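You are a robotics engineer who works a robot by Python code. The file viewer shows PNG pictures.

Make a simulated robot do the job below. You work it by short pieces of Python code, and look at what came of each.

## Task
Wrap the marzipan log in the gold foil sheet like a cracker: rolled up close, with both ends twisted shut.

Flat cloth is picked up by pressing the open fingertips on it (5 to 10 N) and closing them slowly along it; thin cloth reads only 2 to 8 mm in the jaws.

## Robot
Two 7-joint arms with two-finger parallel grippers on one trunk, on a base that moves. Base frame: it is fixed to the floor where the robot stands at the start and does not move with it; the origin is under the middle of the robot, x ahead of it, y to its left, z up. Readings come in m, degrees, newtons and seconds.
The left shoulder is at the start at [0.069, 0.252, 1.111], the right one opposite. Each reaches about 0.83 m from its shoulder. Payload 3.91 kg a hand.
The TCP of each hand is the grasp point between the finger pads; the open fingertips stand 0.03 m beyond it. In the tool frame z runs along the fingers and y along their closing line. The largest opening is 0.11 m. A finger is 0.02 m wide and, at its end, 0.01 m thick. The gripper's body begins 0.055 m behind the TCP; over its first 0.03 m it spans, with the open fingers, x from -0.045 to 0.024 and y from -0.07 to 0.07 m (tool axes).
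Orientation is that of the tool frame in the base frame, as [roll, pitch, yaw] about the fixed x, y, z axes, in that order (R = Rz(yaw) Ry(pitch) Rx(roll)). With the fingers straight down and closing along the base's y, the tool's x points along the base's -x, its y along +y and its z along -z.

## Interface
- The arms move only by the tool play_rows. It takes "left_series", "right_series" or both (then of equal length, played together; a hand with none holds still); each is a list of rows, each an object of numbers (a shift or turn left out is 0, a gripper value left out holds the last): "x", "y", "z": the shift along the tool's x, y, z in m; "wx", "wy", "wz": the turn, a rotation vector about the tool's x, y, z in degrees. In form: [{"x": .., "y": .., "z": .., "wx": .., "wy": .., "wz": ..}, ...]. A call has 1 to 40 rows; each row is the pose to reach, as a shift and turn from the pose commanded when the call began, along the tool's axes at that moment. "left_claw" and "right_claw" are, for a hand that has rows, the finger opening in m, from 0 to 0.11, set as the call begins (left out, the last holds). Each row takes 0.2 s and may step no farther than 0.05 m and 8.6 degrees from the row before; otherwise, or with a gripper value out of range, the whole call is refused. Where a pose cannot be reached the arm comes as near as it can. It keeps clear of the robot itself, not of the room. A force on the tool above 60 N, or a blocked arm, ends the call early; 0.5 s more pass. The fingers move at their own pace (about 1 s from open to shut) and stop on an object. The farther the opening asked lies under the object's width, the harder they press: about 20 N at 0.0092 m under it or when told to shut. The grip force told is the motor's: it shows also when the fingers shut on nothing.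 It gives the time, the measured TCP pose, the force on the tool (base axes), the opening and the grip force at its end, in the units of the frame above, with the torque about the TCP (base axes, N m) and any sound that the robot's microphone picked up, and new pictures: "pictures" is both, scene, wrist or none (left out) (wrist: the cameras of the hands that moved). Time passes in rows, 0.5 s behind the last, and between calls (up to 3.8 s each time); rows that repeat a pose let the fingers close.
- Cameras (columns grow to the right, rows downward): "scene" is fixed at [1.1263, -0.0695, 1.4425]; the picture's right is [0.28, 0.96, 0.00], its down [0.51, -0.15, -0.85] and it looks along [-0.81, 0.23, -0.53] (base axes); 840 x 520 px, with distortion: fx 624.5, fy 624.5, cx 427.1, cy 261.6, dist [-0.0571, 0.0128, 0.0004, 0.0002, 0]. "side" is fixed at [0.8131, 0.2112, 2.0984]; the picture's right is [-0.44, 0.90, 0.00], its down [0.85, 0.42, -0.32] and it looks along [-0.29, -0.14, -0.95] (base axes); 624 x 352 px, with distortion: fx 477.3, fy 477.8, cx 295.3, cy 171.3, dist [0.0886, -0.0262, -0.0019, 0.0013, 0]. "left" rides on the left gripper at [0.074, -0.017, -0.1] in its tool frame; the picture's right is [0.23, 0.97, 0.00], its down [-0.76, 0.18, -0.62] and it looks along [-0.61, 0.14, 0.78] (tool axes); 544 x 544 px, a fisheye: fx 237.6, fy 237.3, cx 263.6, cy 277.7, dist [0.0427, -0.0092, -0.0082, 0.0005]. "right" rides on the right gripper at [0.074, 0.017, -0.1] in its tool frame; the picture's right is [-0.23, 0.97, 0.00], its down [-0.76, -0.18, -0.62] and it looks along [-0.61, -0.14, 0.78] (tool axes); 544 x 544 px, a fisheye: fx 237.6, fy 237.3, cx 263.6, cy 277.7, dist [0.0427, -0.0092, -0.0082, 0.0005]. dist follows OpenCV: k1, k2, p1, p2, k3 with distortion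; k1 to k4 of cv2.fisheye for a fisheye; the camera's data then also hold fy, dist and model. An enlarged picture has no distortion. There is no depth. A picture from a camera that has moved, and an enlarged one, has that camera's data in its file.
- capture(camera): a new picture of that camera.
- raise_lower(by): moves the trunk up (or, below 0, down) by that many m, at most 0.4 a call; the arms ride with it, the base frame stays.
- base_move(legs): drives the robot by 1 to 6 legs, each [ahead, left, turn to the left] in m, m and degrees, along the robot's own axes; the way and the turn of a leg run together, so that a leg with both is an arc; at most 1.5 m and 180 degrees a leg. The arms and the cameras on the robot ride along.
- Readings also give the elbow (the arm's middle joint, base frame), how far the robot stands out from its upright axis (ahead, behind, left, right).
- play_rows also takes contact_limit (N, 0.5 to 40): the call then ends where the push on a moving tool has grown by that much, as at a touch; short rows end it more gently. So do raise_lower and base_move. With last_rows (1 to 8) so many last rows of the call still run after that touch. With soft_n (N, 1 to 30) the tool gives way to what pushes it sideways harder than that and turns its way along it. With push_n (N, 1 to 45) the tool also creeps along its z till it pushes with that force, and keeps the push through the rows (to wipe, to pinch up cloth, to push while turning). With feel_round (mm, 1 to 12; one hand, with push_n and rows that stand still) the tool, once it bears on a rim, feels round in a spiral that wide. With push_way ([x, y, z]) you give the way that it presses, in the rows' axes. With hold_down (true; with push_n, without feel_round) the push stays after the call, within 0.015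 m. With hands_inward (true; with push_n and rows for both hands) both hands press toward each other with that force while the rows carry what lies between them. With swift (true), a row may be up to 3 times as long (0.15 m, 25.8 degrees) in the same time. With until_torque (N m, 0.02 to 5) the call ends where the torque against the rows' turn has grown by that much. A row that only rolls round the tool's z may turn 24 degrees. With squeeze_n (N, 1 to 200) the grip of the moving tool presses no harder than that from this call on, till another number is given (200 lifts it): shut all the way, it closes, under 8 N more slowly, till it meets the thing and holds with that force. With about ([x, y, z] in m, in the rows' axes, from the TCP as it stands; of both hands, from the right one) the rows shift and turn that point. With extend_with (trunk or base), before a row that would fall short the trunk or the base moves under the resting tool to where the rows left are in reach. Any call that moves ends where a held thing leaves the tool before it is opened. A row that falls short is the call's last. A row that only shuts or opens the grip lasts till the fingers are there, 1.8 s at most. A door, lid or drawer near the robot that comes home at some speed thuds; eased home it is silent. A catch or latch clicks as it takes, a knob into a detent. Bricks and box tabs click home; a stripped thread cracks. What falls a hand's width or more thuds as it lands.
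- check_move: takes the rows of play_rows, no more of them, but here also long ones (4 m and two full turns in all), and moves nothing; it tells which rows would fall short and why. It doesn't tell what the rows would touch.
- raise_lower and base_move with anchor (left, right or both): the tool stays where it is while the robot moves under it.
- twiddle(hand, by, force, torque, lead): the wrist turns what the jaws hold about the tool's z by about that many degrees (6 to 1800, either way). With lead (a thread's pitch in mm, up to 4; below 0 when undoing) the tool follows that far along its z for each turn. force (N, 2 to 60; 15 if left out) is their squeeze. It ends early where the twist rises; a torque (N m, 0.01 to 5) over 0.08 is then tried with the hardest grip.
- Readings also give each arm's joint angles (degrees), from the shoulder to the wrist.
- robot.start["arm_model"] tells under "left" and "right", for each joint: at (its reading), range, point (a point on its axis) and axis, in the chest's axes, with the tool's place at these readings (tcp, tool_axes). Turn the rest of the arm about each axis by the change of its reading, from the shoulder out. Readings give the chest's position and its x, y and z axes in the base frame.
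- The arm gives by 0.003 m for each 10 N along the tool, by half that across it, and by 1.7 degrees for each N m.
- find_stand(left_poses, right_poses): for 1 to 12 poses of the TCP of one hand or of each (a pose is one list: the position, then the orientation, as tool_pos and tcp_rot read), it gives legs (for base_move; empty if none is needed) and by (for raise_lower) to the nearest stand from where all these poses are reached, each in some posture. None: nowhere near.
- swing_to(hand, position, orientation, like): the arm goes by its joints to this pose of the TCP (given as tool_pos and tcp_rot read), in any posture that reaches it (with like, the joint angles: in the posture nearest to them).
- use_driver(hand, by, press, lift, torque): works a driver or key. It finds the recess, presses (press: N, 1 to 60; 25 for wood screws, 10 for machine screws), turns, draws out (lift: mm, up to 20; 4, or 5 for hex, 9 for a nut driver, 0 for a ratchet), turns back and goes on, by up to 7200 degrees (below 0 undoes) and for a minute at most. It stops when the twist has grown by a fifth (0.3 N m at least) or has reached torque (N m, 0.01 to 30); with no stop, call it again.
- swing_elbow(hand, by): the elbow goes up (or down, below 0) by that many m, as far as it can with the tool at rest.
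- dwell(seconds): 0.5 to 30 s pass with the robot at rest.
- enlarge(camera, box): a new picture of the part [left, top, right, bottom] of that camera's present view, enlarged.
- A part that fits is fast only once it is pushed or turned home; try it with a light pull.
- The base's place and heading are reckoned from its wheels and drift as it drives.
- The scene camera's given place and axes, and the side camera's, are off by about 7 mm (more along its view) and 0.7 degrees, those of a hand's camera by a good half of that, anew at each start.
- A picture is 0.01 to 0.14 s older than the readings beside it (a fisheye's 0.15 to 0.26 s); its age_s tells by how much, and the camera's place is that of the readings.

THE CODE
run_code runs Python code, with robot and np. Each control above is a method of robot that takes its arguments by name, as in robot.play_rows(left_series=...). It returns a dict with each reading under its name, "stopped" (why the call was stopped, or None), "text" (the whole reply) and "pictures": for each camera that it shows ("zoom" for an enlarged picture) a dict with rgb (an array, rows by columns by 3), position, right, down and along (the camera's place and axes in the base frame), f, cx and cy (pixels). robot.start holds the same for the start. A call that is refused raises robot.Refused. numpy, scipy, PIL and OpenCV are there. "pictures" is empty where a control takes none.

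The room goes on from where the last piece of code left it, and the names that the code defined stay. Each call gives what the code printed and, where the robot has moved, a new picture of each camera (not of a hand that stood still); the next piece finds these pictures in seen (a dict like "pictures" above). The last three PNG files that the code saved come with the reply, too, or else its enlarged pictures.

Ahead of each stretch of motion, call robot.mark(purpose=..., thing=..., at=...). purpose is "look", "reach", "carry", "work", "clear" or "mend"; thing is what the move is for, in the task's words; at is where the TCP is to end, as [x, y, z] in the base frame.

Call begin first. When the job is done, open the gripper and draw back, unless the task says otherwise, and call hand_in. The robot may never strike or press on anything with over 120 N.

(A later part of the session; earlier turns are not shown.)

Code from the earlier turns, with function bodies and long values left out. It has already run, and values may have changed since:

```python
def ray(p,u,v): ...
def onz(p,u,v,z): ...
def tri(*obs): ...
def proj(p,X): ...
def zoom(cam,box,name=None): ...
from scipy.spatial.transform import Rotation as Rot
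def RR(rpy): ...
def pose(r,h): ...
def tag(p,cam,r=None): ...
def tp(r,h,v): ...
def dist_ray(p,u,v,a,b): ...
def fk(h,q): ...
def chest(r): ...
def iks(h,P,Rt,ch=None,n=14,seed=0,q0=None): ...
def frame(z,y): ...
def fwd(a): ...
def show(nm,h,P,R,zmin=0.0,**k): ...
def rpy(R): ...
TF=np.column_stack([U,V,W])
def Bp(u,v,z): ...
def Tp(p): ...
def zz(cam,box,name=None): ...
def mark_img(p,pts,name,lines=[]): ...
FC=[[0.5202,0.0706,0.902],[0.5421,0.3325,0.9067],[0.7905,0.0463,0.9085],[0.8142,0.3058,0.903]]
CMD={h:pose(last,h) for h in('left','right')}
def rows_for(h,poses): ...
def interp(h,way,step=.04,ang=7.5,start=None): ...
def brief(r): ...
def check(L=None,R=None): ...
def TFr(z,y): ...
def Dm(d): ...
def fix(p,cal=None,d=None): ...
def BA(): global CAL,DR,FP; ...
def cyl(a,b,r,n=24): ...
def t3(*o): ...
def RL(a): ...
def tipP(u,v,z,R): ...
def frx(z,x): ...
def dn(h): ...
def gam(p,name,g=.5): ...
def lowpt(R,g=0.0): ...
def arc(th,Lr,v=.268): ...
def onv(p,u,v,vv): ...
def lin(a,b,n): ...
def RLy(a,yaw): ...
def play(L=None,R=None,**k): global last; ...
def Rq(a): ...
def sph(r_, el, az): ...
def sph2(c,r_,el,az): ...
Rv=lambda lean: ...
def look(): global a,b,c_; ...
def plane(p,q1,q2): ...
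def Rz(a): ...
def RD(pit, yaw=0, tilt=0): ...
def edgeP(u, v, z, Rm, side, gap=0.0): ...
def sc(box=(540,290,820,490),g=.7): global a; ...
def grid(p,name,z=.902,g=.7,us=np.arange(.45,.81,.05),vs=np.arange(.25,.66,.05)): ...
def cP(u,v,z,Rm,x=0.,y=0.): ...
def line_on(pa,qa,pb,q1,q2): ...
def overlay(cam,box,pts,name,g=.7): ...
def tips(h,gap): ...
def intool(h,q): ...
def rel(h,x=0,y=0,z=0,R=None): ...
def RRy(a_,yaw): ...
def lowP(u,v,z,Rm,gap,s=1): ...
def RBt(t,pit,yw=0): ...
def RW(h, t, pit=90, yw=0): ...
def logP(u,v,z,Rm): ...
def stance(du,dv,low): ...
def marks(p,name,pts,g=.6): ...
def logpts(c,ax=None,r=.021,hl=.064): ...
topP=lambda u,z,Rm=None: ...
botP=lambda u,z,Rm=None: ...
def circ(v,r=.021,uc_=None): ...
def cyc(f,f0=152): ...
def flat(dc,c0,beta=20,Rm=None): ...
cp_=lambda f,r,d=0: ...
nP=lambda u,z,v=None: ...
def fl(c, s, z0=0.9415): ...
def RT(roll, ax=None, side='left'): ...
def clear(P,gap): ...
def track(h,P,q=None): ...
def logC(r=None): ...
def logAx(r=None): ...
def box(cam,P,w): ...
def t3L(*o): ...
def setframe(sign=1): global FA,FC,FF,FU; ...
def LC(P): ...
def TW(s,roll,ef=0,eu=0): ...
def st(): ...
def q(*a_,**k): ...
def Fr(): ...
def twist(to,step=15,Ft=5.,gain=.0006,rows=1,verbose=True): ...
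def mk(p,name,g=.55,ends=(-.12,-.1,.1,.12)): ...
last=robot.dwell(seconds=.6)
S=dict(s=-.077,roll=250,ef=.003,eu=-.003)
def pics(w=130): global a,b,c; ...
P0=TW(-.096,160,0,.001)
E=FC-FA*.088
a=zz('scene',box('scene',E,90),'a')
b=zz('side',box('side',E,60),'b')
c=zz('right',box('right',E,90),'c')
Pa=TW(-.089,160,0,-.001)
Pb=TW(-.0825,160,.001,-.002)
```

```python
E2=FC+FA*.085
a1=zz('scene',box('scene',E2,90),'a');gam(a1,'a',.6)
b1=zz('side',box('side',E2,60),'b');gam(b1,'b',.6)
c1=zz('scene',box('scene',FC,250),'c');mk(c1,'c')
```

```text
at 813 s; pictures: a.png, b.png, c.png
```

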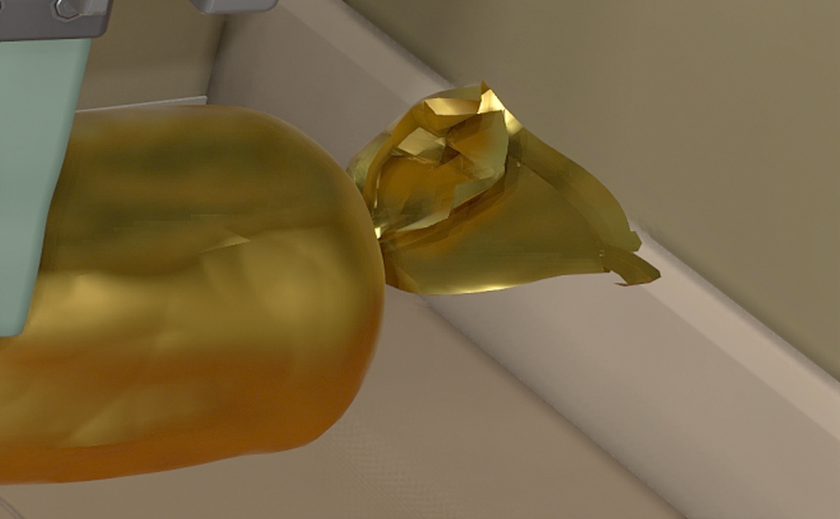

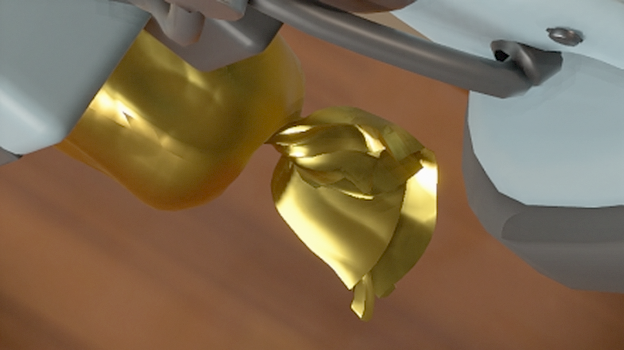

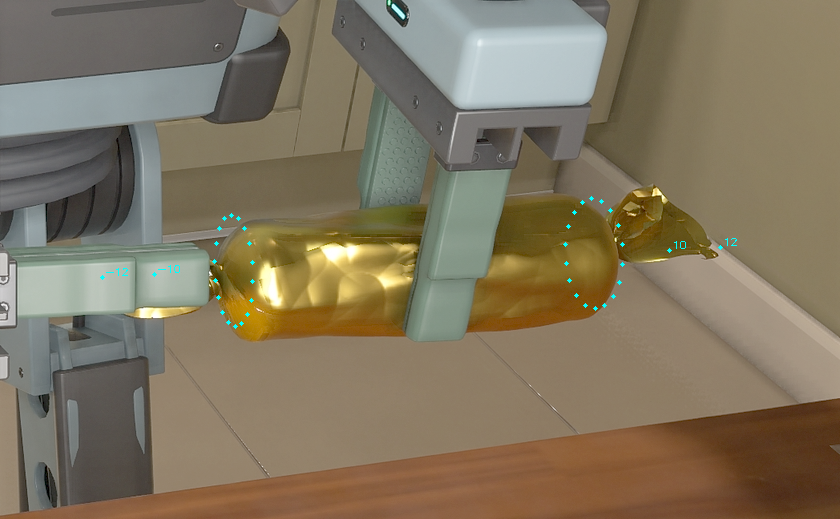

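```python
tip1=t3L((a1,660,277),(b1,363,320));wing1=t3L((a1,485,83),(b1,432,152));neck1=t3L((a1,380,245),(b1,275,142))
print('now tip',tip1,'wing',wing1,'neck',neck1)
FCo=Bp(.5337,.4544,1.0433);FAo=TF@np.array([.1392,.9903,.0035]);Eo=FCo-FAo*.09
def box0(cam,P,w):
    p=tag(seen[cam],cam);x,y=np.array(proj(fix(p),P)).ravel();H,Wd=p['rgb'].shape[:2];h=w*H/Wd
    x=np.clip(x,w/2,Wd-w/2);y=np.clip(y,h/2,H-h/2)
    return [int(x-w/2),int(y-h/2),int(x+w/2),int(y+h/2)]
box=lambda cam,P,w,_b=box:(box0(cam,P,w) if cam in('scene','side') else _b(cam,P,w))
ao=zz('scene',box('scene',Eo,90),'a');bo=zz('side',box('side',Eo,65),'b')
tip0=t3L((ao,215,205),(bo,245,75));wing0=t3L((ao,365,415),(bo,208,228));neck0=t3L((ao,515,305),(bo,335,228))
print('old tip',tip0,'wing',wing0,'neck',neck0)
d0=wing0[0]-tip0[0];d1=wing1[0]-tip1[0]
print('old roll',np.degrees(np.arctan2(d0[1],d0[2])),'now (old frame)',np.degrees(np.arctan2(-d1[1],d1[2])))
a2=zz('scene',box('scene',E2,90),'c');gam(a2,'c',.6)
```

```text
now tip (array([0.1055, 0.0207, 0.0093]), array([0.0001, 0.0001])) wing (array([ 0.0957, -0.0132,  0.0209]), array([0.0005, 0.0005])) neck (array([0.0749, 0.0019, 0.0053]), array([0.0017, 0.0017]))
old tip (array([-0.1163, -0.0073,  0.0068]), array([0.0001, 0.0001])) wing (array([-0.1023,  0.0234, -0.0078]), array([0.0006, 0.0006])) neck (array([-0.0788,  0.0067, -0.0023]), array([0.0002, 0.0002]))
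old roll 115.43436022584002 now (old frame) 71.10993099169302
at 817 s; pictures: a.png, b.png, c.png
```

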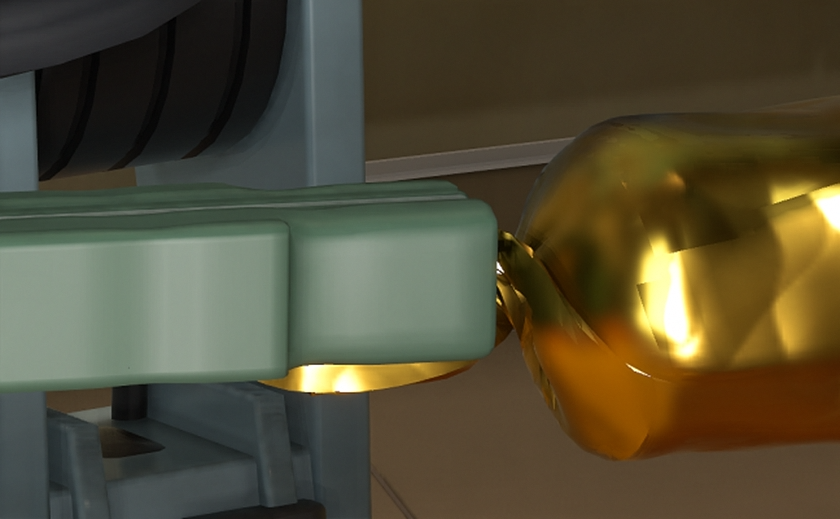

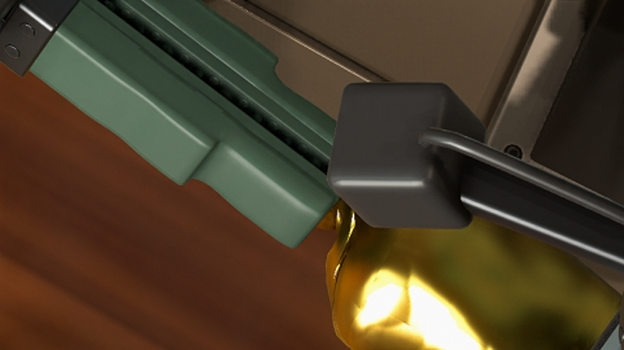

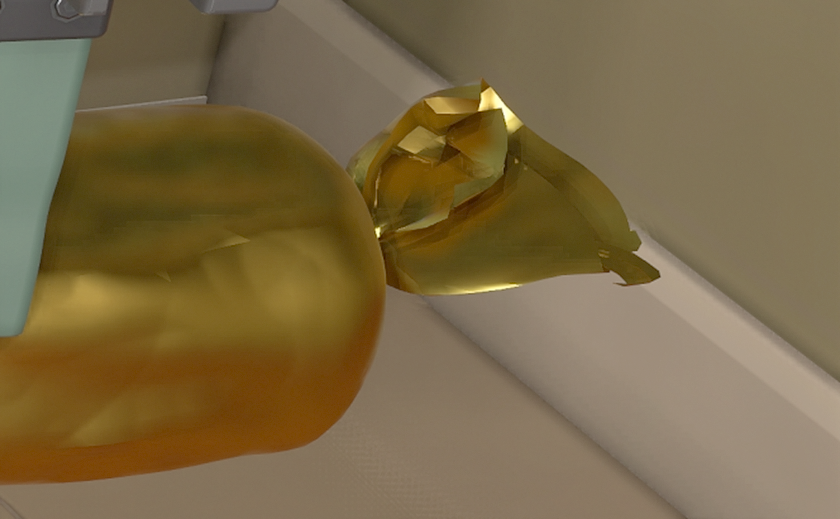

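```python
S['smax']=-.076
twist(-60,step=20,Ft=4.)
pics()
```

```text
tip [-0.0796 -0.0013  0.    ] roll -40 q7 -110.4 gap 0.0026 19.8 FR [ 4.8 -1.7 -0.5] MR [0.1  0.04 0.08] | FL [-5.3  1.2 -3. ] ML [-0.13 -0.08  0.08] gapL 0.0451 logC [-0.0002 -0.0001  0.0009]
tip [-0.0794 -0.002   0.0004] roll -60 q7 -128.7 gap 0.0023 20.5 FR [ 4.4 -1.4 -0. ] MR [ 0.08 -0.03  0.09] | FL [-3.8  2.6 -2.2] ML [-0.12 -0.09  0.14] gapL 0.0451 logC [ 0.0001 -0.0001  0.0011]
at 823 s; pictures: scene, right, side, a.png, b.png, c.png
```

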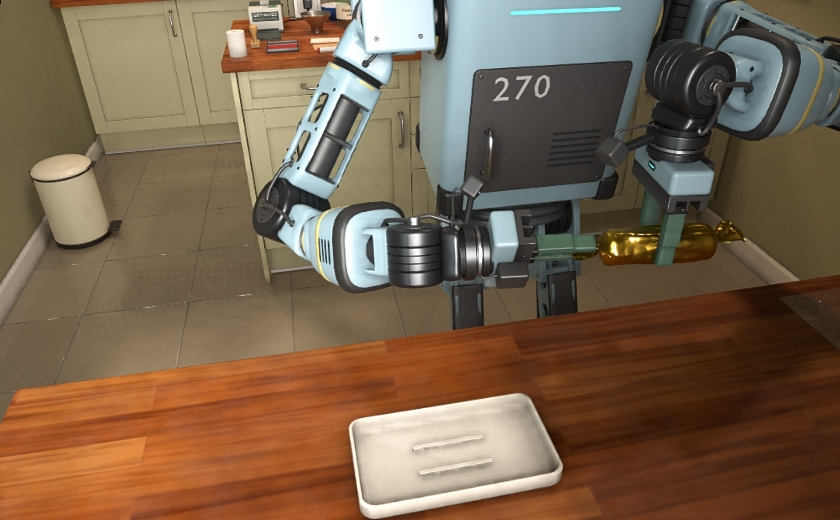

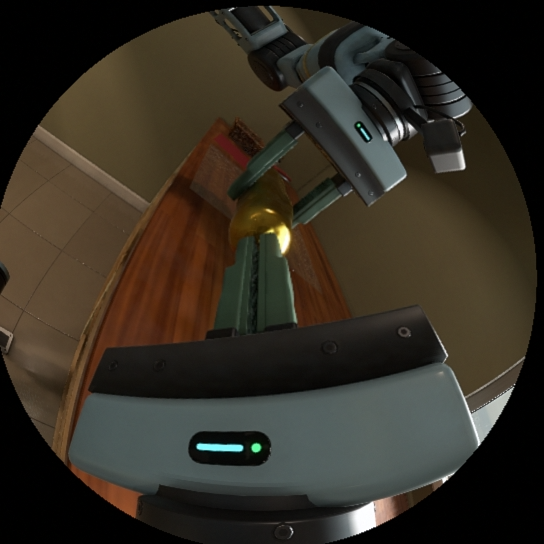

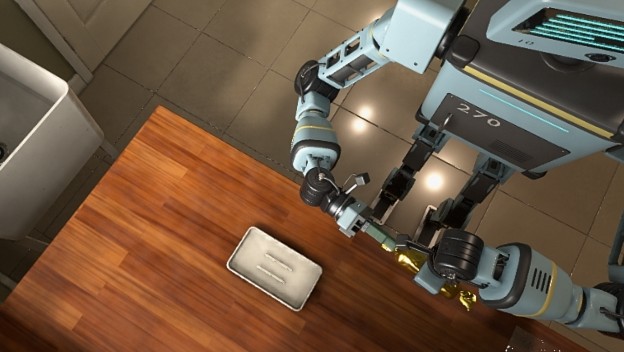

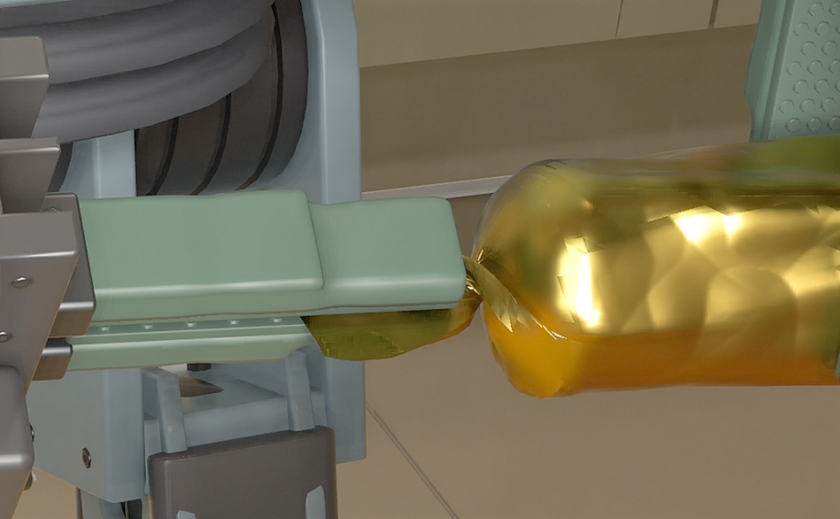

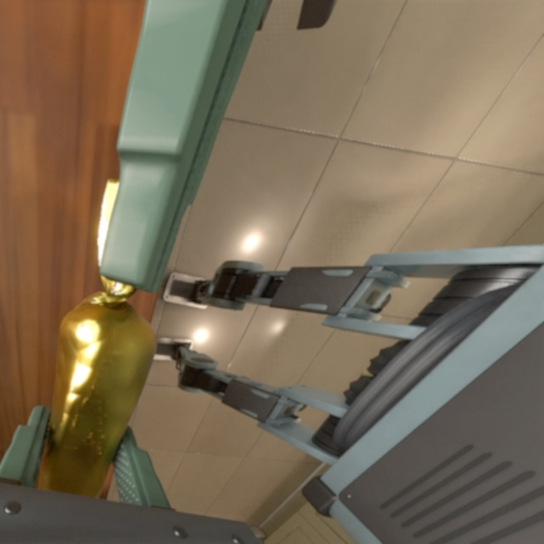

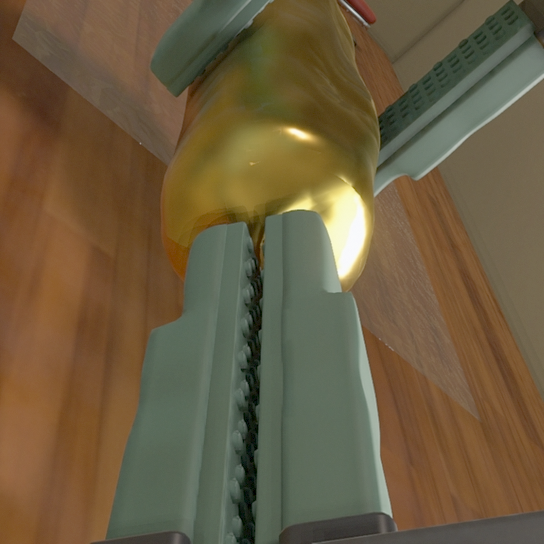

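```python
twist(-100,step=20,Ft=4.)
E=FC-FA*.085
a3=zz('scene',box('scene',E,90),'a');gam(a3,'a',.6)
print(S)
```

```text
tip [-0.0796 -0.0021 -0.0002] roll -80 q7 -147.0 gap 0.0021 20.2 FR [ 3.5 -1.9  0.8] MR [ 0.05 -0.04  0.06] | FL [-4.1  1.3 -0.9] ML [-0.07 -0.15  0.11] gapL 0.0447 logC [ 0.     -0.      0.0012]
tip [-0.0801 -0.0019 -0.0017] roll -100 q7 -166.4 gap 0.0021 19.9 FR [ 4.9 -2.8 -0.5] MR [ 0.08 -0.03  0.11] | FL [-4.9  2.  -2.1] ML [-0.1  -0.14  0.16] gapL 0.0447 logC [-0.0001 -0.      0.0014]
{'s': -0.08229036350437498, 'roll': np.float64(-100.0), 'ef': 0.0, 'eu': -0.0005, 'smax': -0.076}
at 832 s; pictures: scene, right, side, a.png
```

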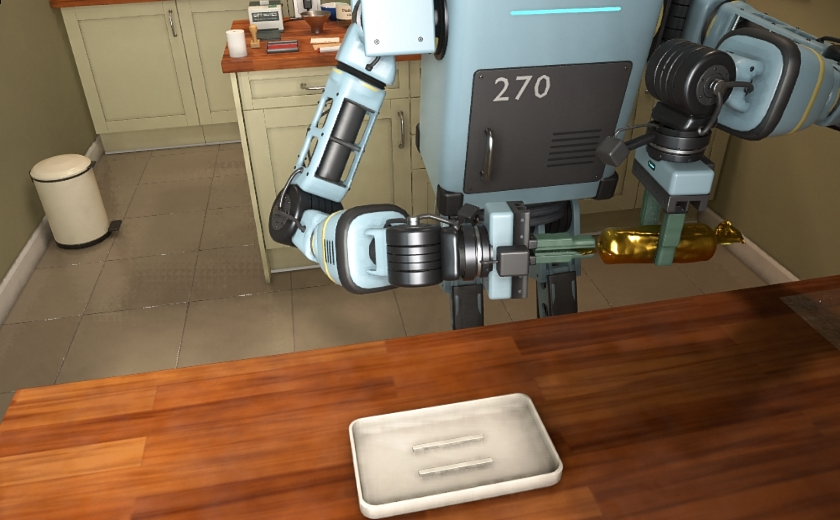

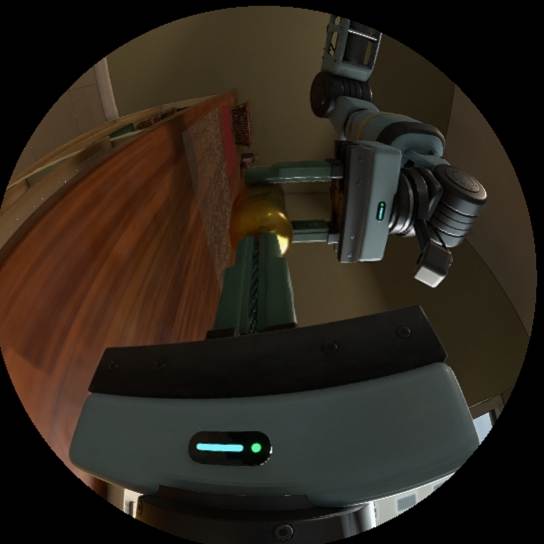

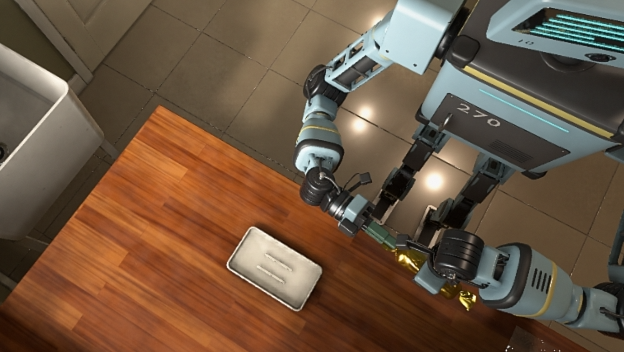

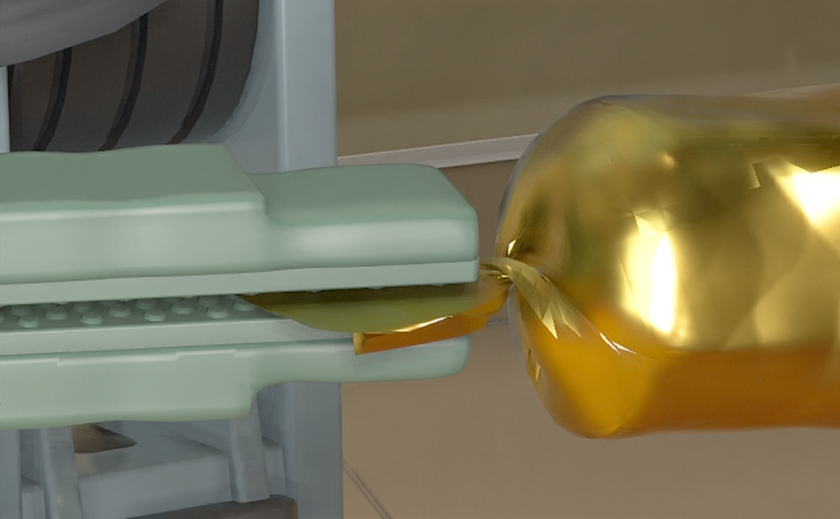

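```python
robot.mark(purpose='clear',thing='left end of the foil roll',at=[float(x) for x in TW(-.165,-100,0,0)[0]])
P0=TW(-.0785,-100,-.002,-.001)
q(R=[P0,P0]);st()
q(R=[P0,P0,P0]+interp('right',[(*TW(-.162,-100,0,0),.02)],start=P0),right_claw=.05);st()
a=zz('scene',box('scene',E,90),'a');b=zz('left',[210,20,370,180],'b');c=zz('right',box('right',E,80),'c')
for p,n in((a,'a'),(b,'b'),(c,'c')): gam(p,n,.6)
```

```text
tip [-0.0772 -0.0024 -0.0009] roll -100 q7 -166.0 gap 0.0021 20.8 FR [ 2.3 -0.2 -0.6] MR [0.07 0.   0.01] | FL [-1.6  0.6 -1.5] ML [-0.09 -0.1   0.  ] gapL 0.0447 logC [ 0.0006  0.0005 -0.0001]
tip [-0.1617 -0.0008  0.0014] roll -100 q7 -171.3 gap 0.0504 0.1 FR [-0.4 -0.2  0.6] MR [-0.01 -0.04 -0.03] | FL [ 0.5 -0.1 -2.2] ML [ 0.01 -0.02  0.03] gapL 0.0447 logC [ 0.0011  0.0004 -0.0005]
at 836 s; pictures: scene, right, side, a.png, b.png, c.png
```

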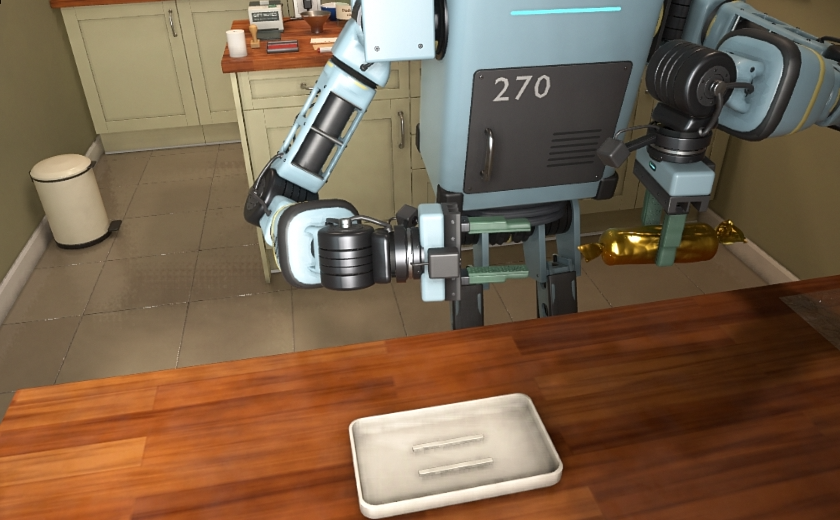

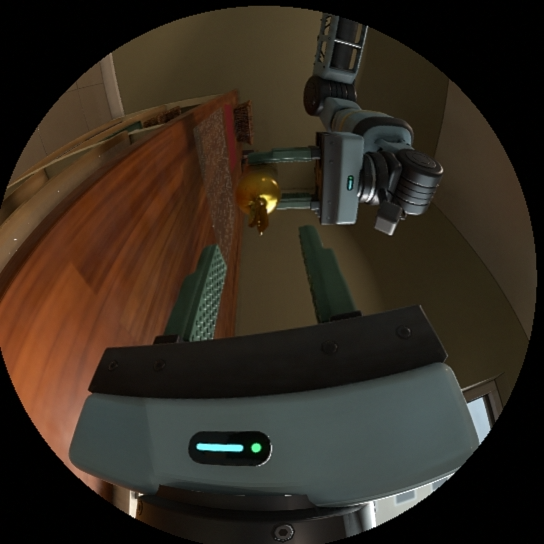

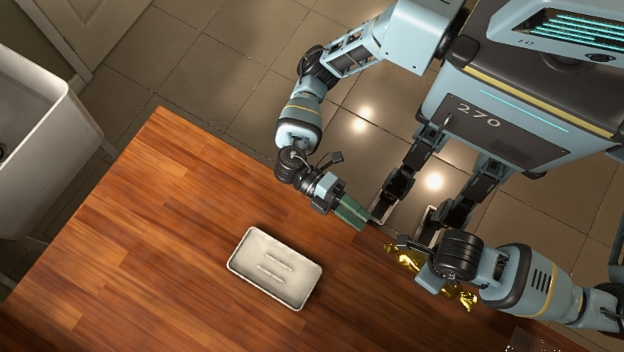

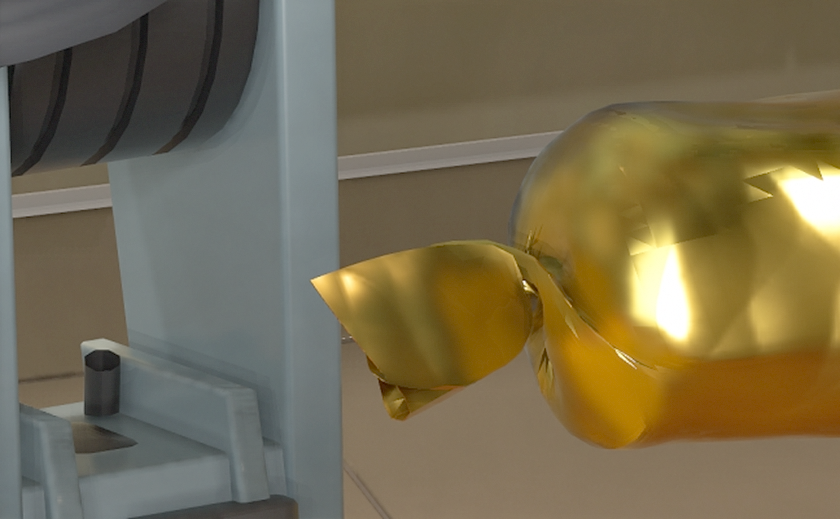

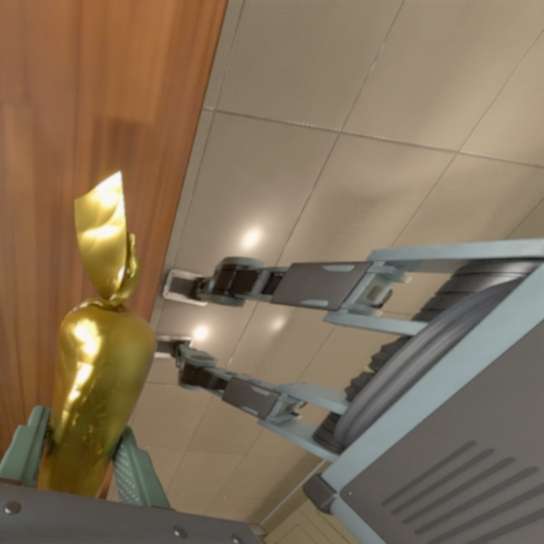

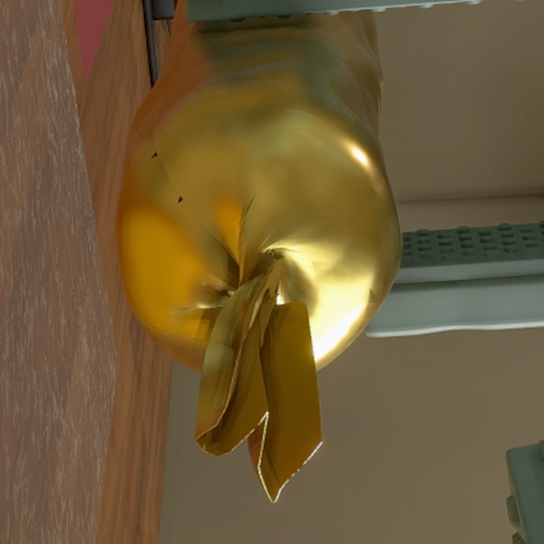

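```python
p1=t3L((a,312,280),(c,322,442));p2=t3L((a,400,417),(c,275,502));p3=t3L((a,400,417),(c,198,442))
print(p1,p2,p3,t3L((a,385,385),(c,275,502)),t3L((a,385,385),(b,76,200)),t3L((a,312,280),(b,120,172)))
print('neck',t3L((a,530,280),(c,255,275)))
d=p1[0]-p2[0];print('tab roll',np.degrees(np.arctan2(d[1],d[2])))
a1=zz('scene',box('scene',E2,90),'a');gam(a1,'a',.6)
b1=zz('side',box('side',E2,60),'b');gam(b1,'b',.6)
a4=zz('scene',box('scene',E,90),'c');gam(a4,'c',.6)
```

```text
(array([-0.1052,  0.0134,  0.0061]), array([0.0002, 0.0002])) (array([-0.0962,  0.0287, -0.0033]), array([0.002, 0.002])) (array([-0.0926,  0.0187, -0.0124]), array([0.0001, 0.0001])) (array([-0.0982,  0.0265, -0.0017]), array([0.0003, 0.0003])) (array([-0.0944,  0.0224, -0.0057]), array([0.0021, 0.0021])) (array([-0.1016,  0.0089,  0.0025]), array([0.0019, 0.0019]))
neck (array([-0.0712,  0.002 , -0.0029]), array([0.0004, 0.0004]))
tab roll -58.43430422536358
at 836 s; pictures: a.png, b.png, c.png
```

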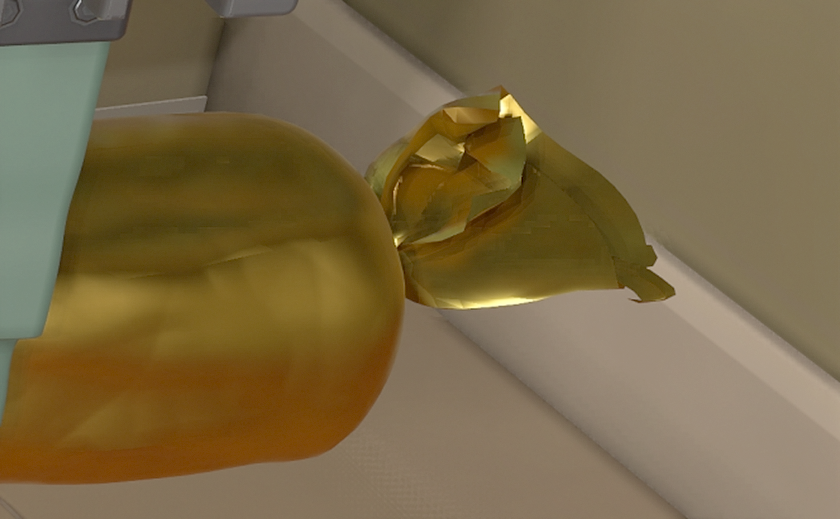

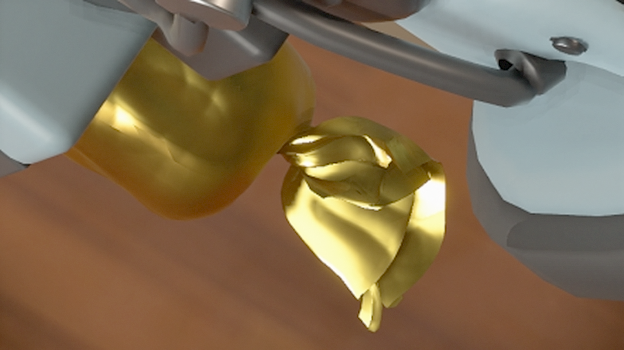

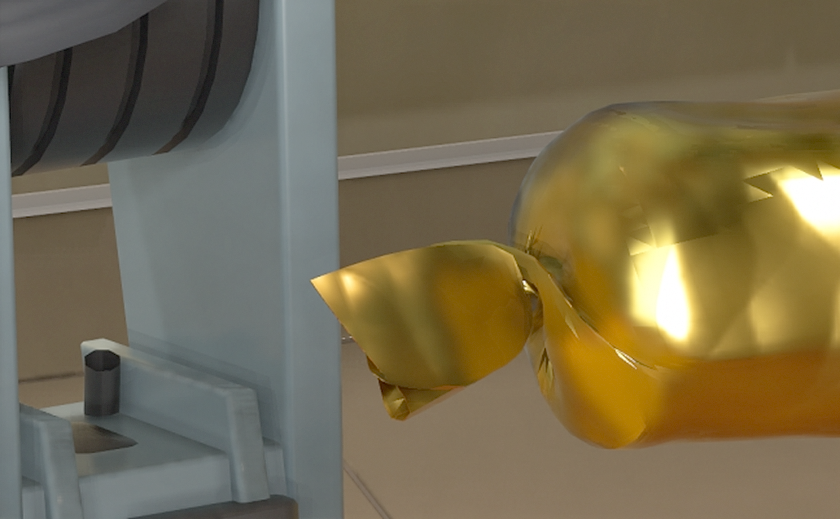

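```python
def TN(N,d,roll,tf=0,tu=0):
    # tips d from the neck N (log frame), hand swung by tf to the far side and tu upward
    z=FA-np.tan(np.radians(tf))*FF-np.tan(np.radians(tu))*FU;z/=np.linalg.norm(z)
    rv=np.cross(FA,z);n_=np.linalg.norm(rv);Q=Rot.from_rotvec(rv/n_*np.arcsin(n_)).as_matrix() if n_>1e-9 else np.eye(3)
    Rm=Q@RT(roll,FA,'right');P=FC+N[0]*FA+N[1]*FF+N[2]*FU
    return (P-z*(d+.03),Rm)
N=np.array([-.072,.003,-.003])
Rr=[TW(-.162,r_,0,0) for r_ in np.linspace(-100,80,10)[1:]]
Rr+=interp('right',[(*TN(N,.055,120,22),.015),(*TN(N,.009,120,22),.012)],start=Rr[-1],ang=8)
print(len(Rr),robot.check_move(right_series=rows_for('right',Rr))['text'])
robot.mark(purpose='reach',thing='left end of the foil roll',at=[float(x) for x in Rr[-1][0]])
q(R=Rr+[Rr[-1]],right_claw=.045);st()
a=zz('scene',box('scene',E,110),'a');b=zz('left',[210,20,370,180],'b');c=zz('right',box('right',E,120),'c')
for p,n in((a,'a'),(b,'b'),(c,'c')): gam(p,n,.6)
```

```text
19 right hand would fall short: row 10, 11, 12, 13, 14, 15, 16, 17, 18, 19 (row 10: joint 7 at its end (1 is at the shoulder); short by 0.004 m and 162.0 degrees; another posture of the arm reaches the last pose; with extend_with the robot looks for a place from which the rows are in reach)
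tip [-0.0798  0.0054 -0.0018] roll 122 q7 23.6 gap 0.0451 0.0 FR [ 0.1  0.8 -0.8] MR [-0.01 -0.01 -0.02] | FL [-0.4  0.1 -1.8] ML [-0.01 -0.04  0.01] gapL 0.0447 logC [ 0.001   0.0003 -0.0004]
at 840 s; pictures: scene, right, side, a.png, b.png, c.png
```

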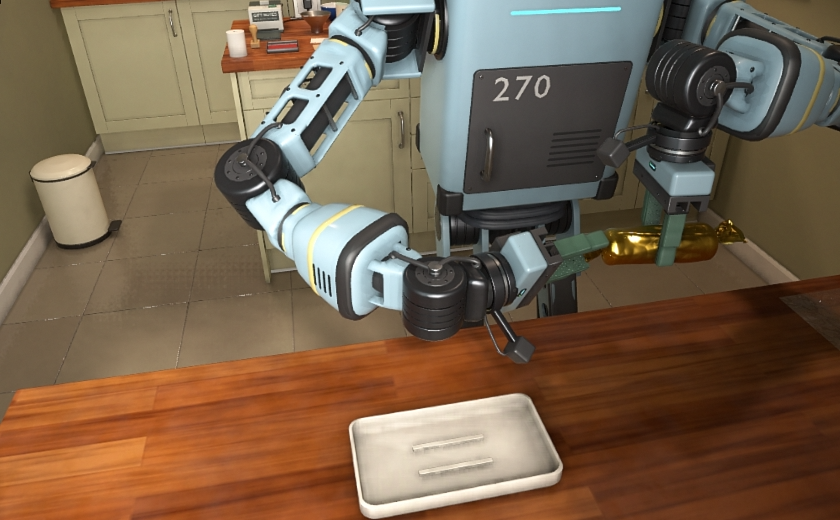

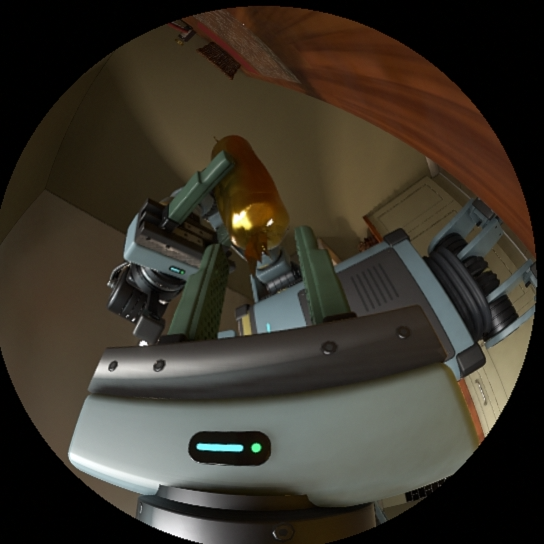

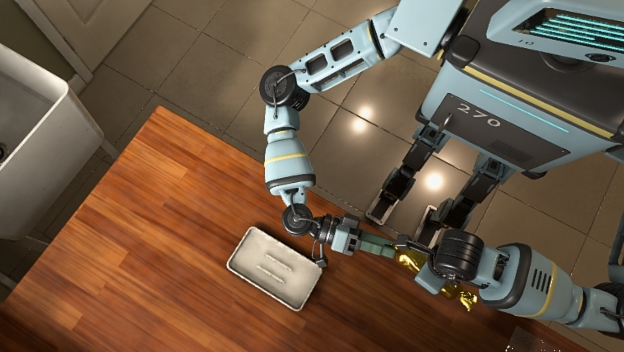

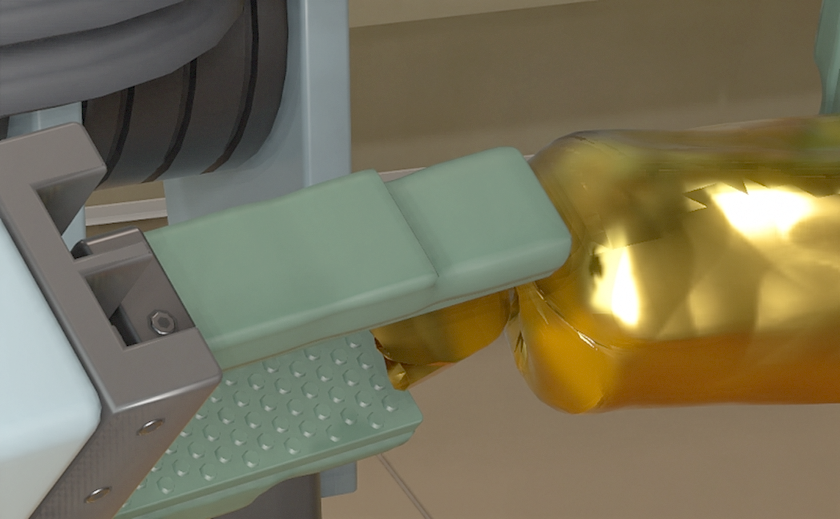

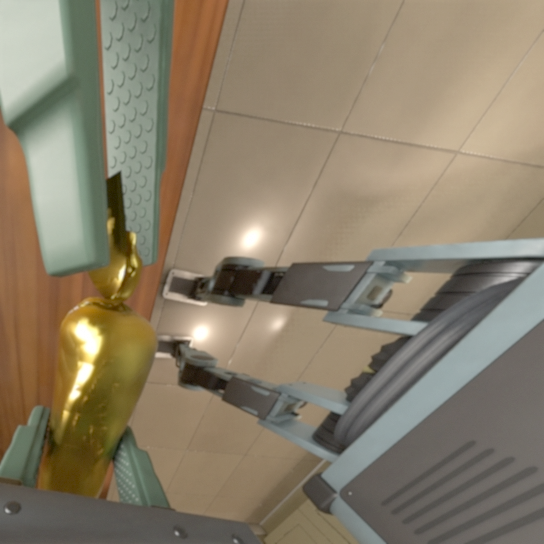

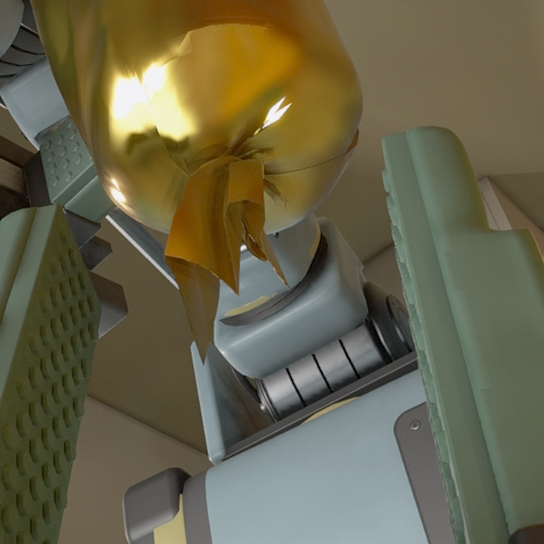

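```python
robot.mark(purpose='work',thing='left end of the foil roll',at=[float(x) for x in TW(-.081,45,0,-.002)[0]])
q(R=[CMD['right']]*5,right_claw=0.);st()
if last['right_gripper_force']>15:
    P1=TW(-.0825,110,0.,-.002)
    q(R=interp('right',[P1],ang=5));st()
    S=dict(s=-.0825,roll=110,ef=0.,eu=-.002,smax=-.077)
    twist(45,step=22,Ft=3.5)
a=zz('scene',box('scene',E,110),'a');b=zz('left',[210,20,370,180],'b');c=zz('right',box('right',E,120),'c')
for p,n in((a,'a'),(b,'b'),(c,'c')): gam(p,n,.6)
```

```text
tip [-0.0797  0.0056 -0.0014] roll 122 q7 23.7 gap 0.0019 19.6 FR [-0.2  0.   0.2] MR [-0.   -0.02 -0.01] | FL [-0.  -0.5 -1.7] ML [-0.02  0.   -0.02] gapL 0.0447 logC [ 0.001   0.0004 -0.0004]
tip [-0.0829 -0.0003 -0.0009] roll 110 q7 14.0 gap 0.0019 20.1 FR [0.8 0.8 0.3] MR [ 0.01 -0.05 -0.  ] | FL [-0.1 -0.3 -1.9] ML [-0.02 -0.03 -0.05] gapL 0.0447 logC [ 0.0009  0.0002 -0.0004]
tip [-0.0836  0.0012 -0.0025] roll 88 q7 -3.4 gap 0.0019 19.9 FR [ 1.2  1.1 -0.2] MR [0.04 0.   0.02] | FL [-0.6 -0.2 -2.1] ML [ 0.01 -0.04 -0.01] gapL 0.0447 logC [ 0.0007  0.0001 -0.0004]
tip [-0.0839  0.0002 -0.001 ] roll 66 q7 -20.9 gap 0.0019 20.1 FR [ 1.5 -0.3  0.1] MR [ 0.04  0.01 -0.01] | FL [-2.7  0.1 -2.7] ML [ 0.01 -0.01 -0.06] gapL 0.0447 logC [ 0.0005  0.0002 -0.0004]
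tip [-0.0852 -0.0014 -0.    ] roll 45 q7 -37.8 gap 0.0017 20.0 FR [ 3.4  0.5 -0.8] MR [ 0.03  0.04 -0.03] | FL [-3.4 -0.  -2.1] ML [-0.06 -0.02 -0.07] gapL 0.0447 logC [ 0.0002  0.0002 -0.0003]
at 846 s; pictures: scene, right, side, a.png, b.png, c.png
```

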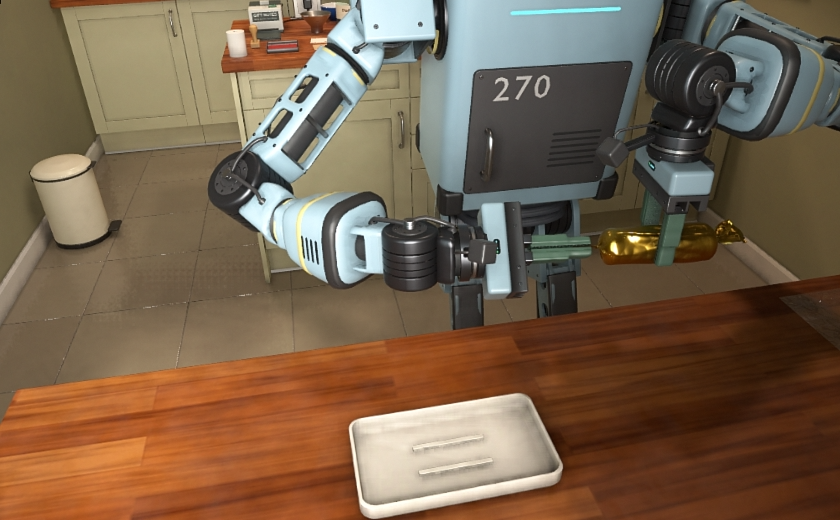

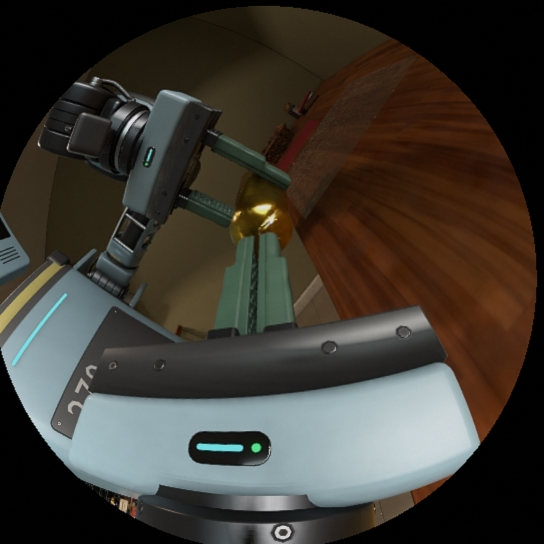

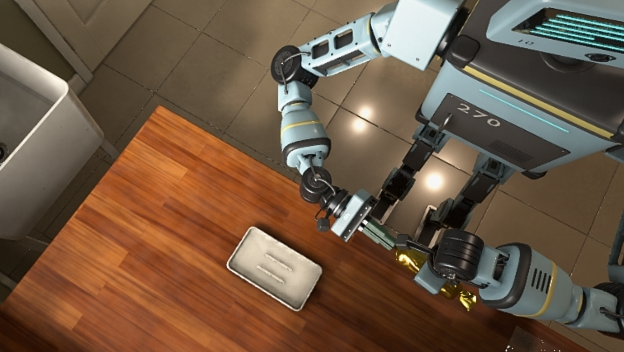

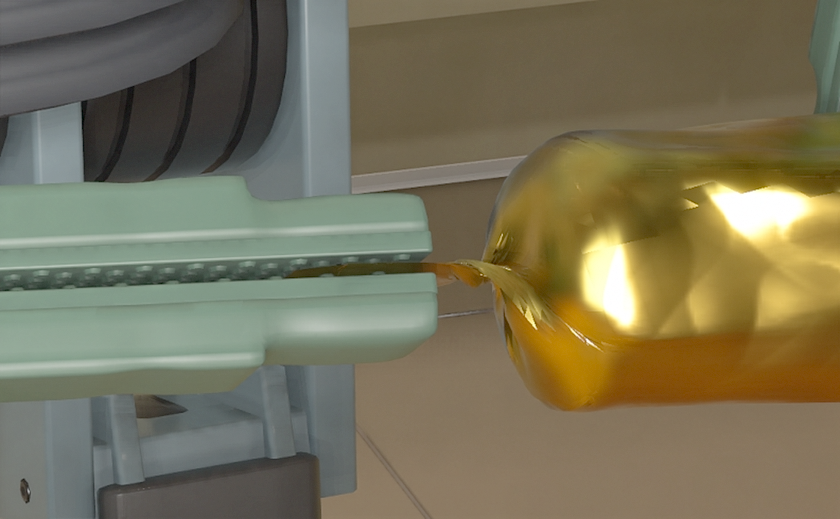

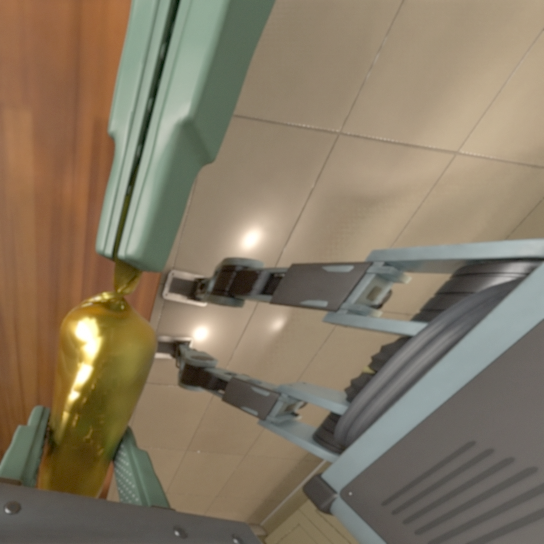

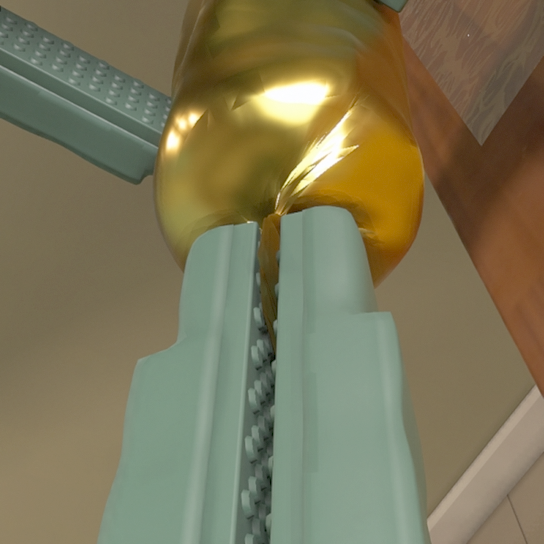

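```python
robot.mark(purpose='clear',thing='left end of the foil roll',at=[float(x) for x in TW(-.16,45,0,0)[0]])
P0=TW(-.0835,45,-.001,-.002)
q(R=[P0]);
q(R=[P0,P0,P0]+interp('right',[(*TW(-.16,45,0,0),.02)],start=P0),right_claw=.05);st()
a=zz('scene',box('scene',E,90),'a');b=zz('left',[210,20,370,180],'b');c=zz('right',box('right',E,80),'c')
for p,n in((a,'a'),(b,'b'),(c,'c')): gam(p,n,.6)
```

```text
tip [-0.158   0.0003 -0.0002] roll 45 q7 -43.9 gap 0.0497 0.0 FR [ 0.7 -1.5 -0.5] MR [-0.01 -0.02  0.  ] | FL [-0.5  1.1 -2. ] ML [-0.02  0.   -0.02] gapL 0.0447 logC [ 0.001   0.0003 -0.0005]
at 849 s; pictures: scene, right, side, a.png, b.png, c.png
```

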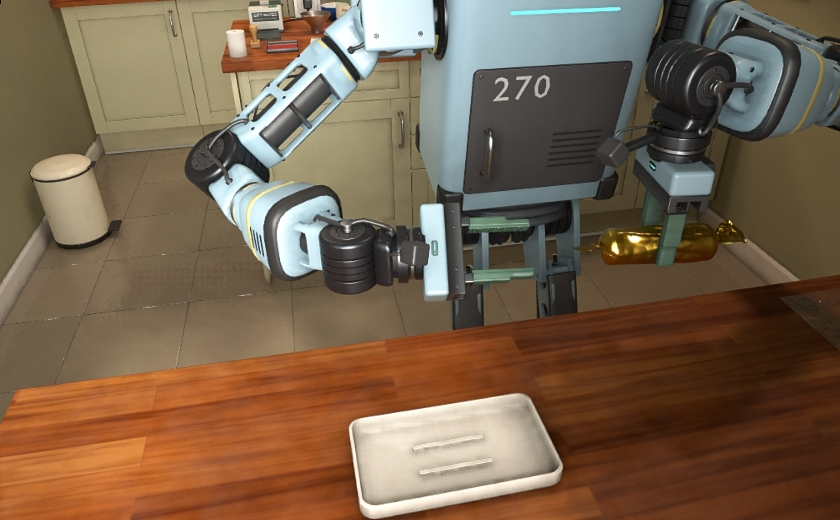

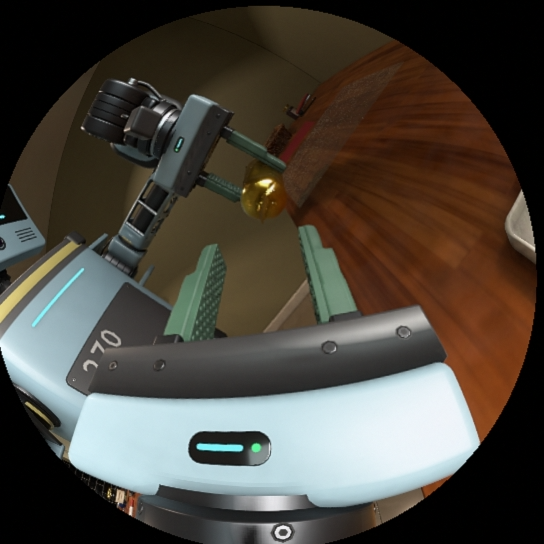

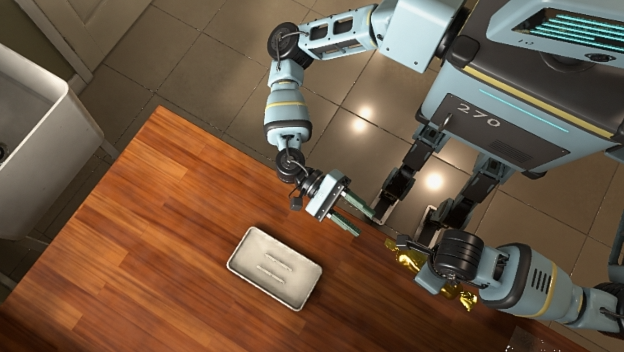

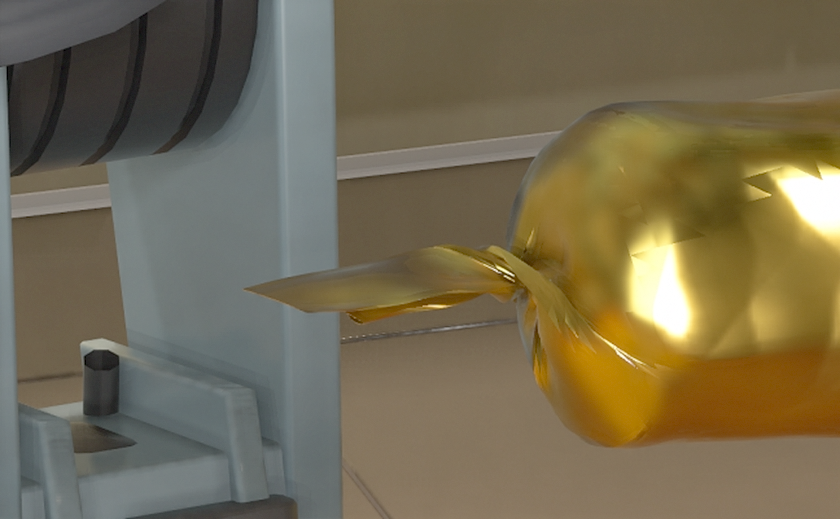

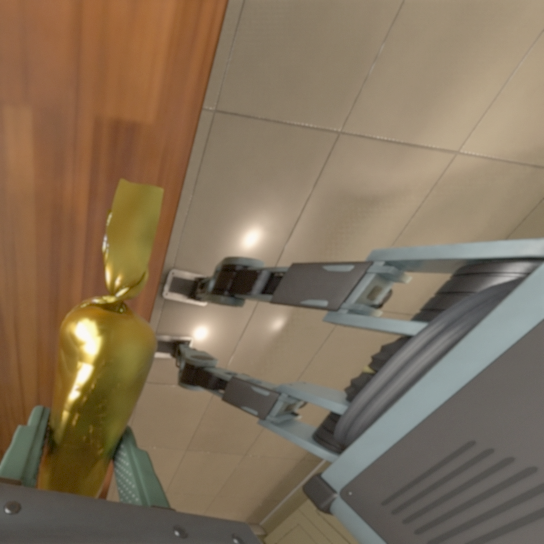

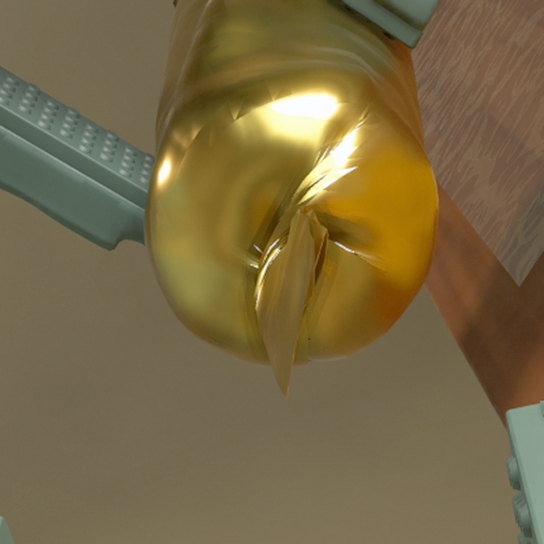

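```python
pL,RL0=CMD['left']
L=[(pL,RL0@Rot.from_rotvec([0,0,np.radians(t)]).as_matrix()) for t in [5,14]+list(np.linspace(14,166,12)[1:])+[175,179.5]]
Rr=interp('right',[TW(-.165,70,0,.004)],ang=2.)
robot.mark(purpose='carry',thing='foil roll, right end to the right hand',at=[float(x) for x in pL])
q(L+[L[-1]]*2,Rr,right_claw=.055)
setframe(1);print(Tp(FC),TF.T@FA);st()
E=FC-FA*.088;E2=FC+FA*.085
a=zz('scene',box('scene',E,90),'a');b=zz('side',box('side',E,65),'b');c=zz('right',box('right',E,80),'c')
for p,n in((a,'a'),(b,'b'),(c,'c')): gam(p,n,.6)
```

```text
[0.5341 0.4537 1.0428] [0.1288 0.9917 0.0035]
tip [-0.1644 -0.0035  0.0052] roll 70 q7 -23.2 gap 0.0547 0.1 FR [-0.   0.2  0. ] MR [-0.03 -0.03  0.  ] | FL [-0.5  0.4 -2. ] ML [-0.01  0.    0.01] gapL 0.045 logC [0. 0. 0.]
at 853 s; pictures: scene, right, left, side, a.png, b.png, c.png
```

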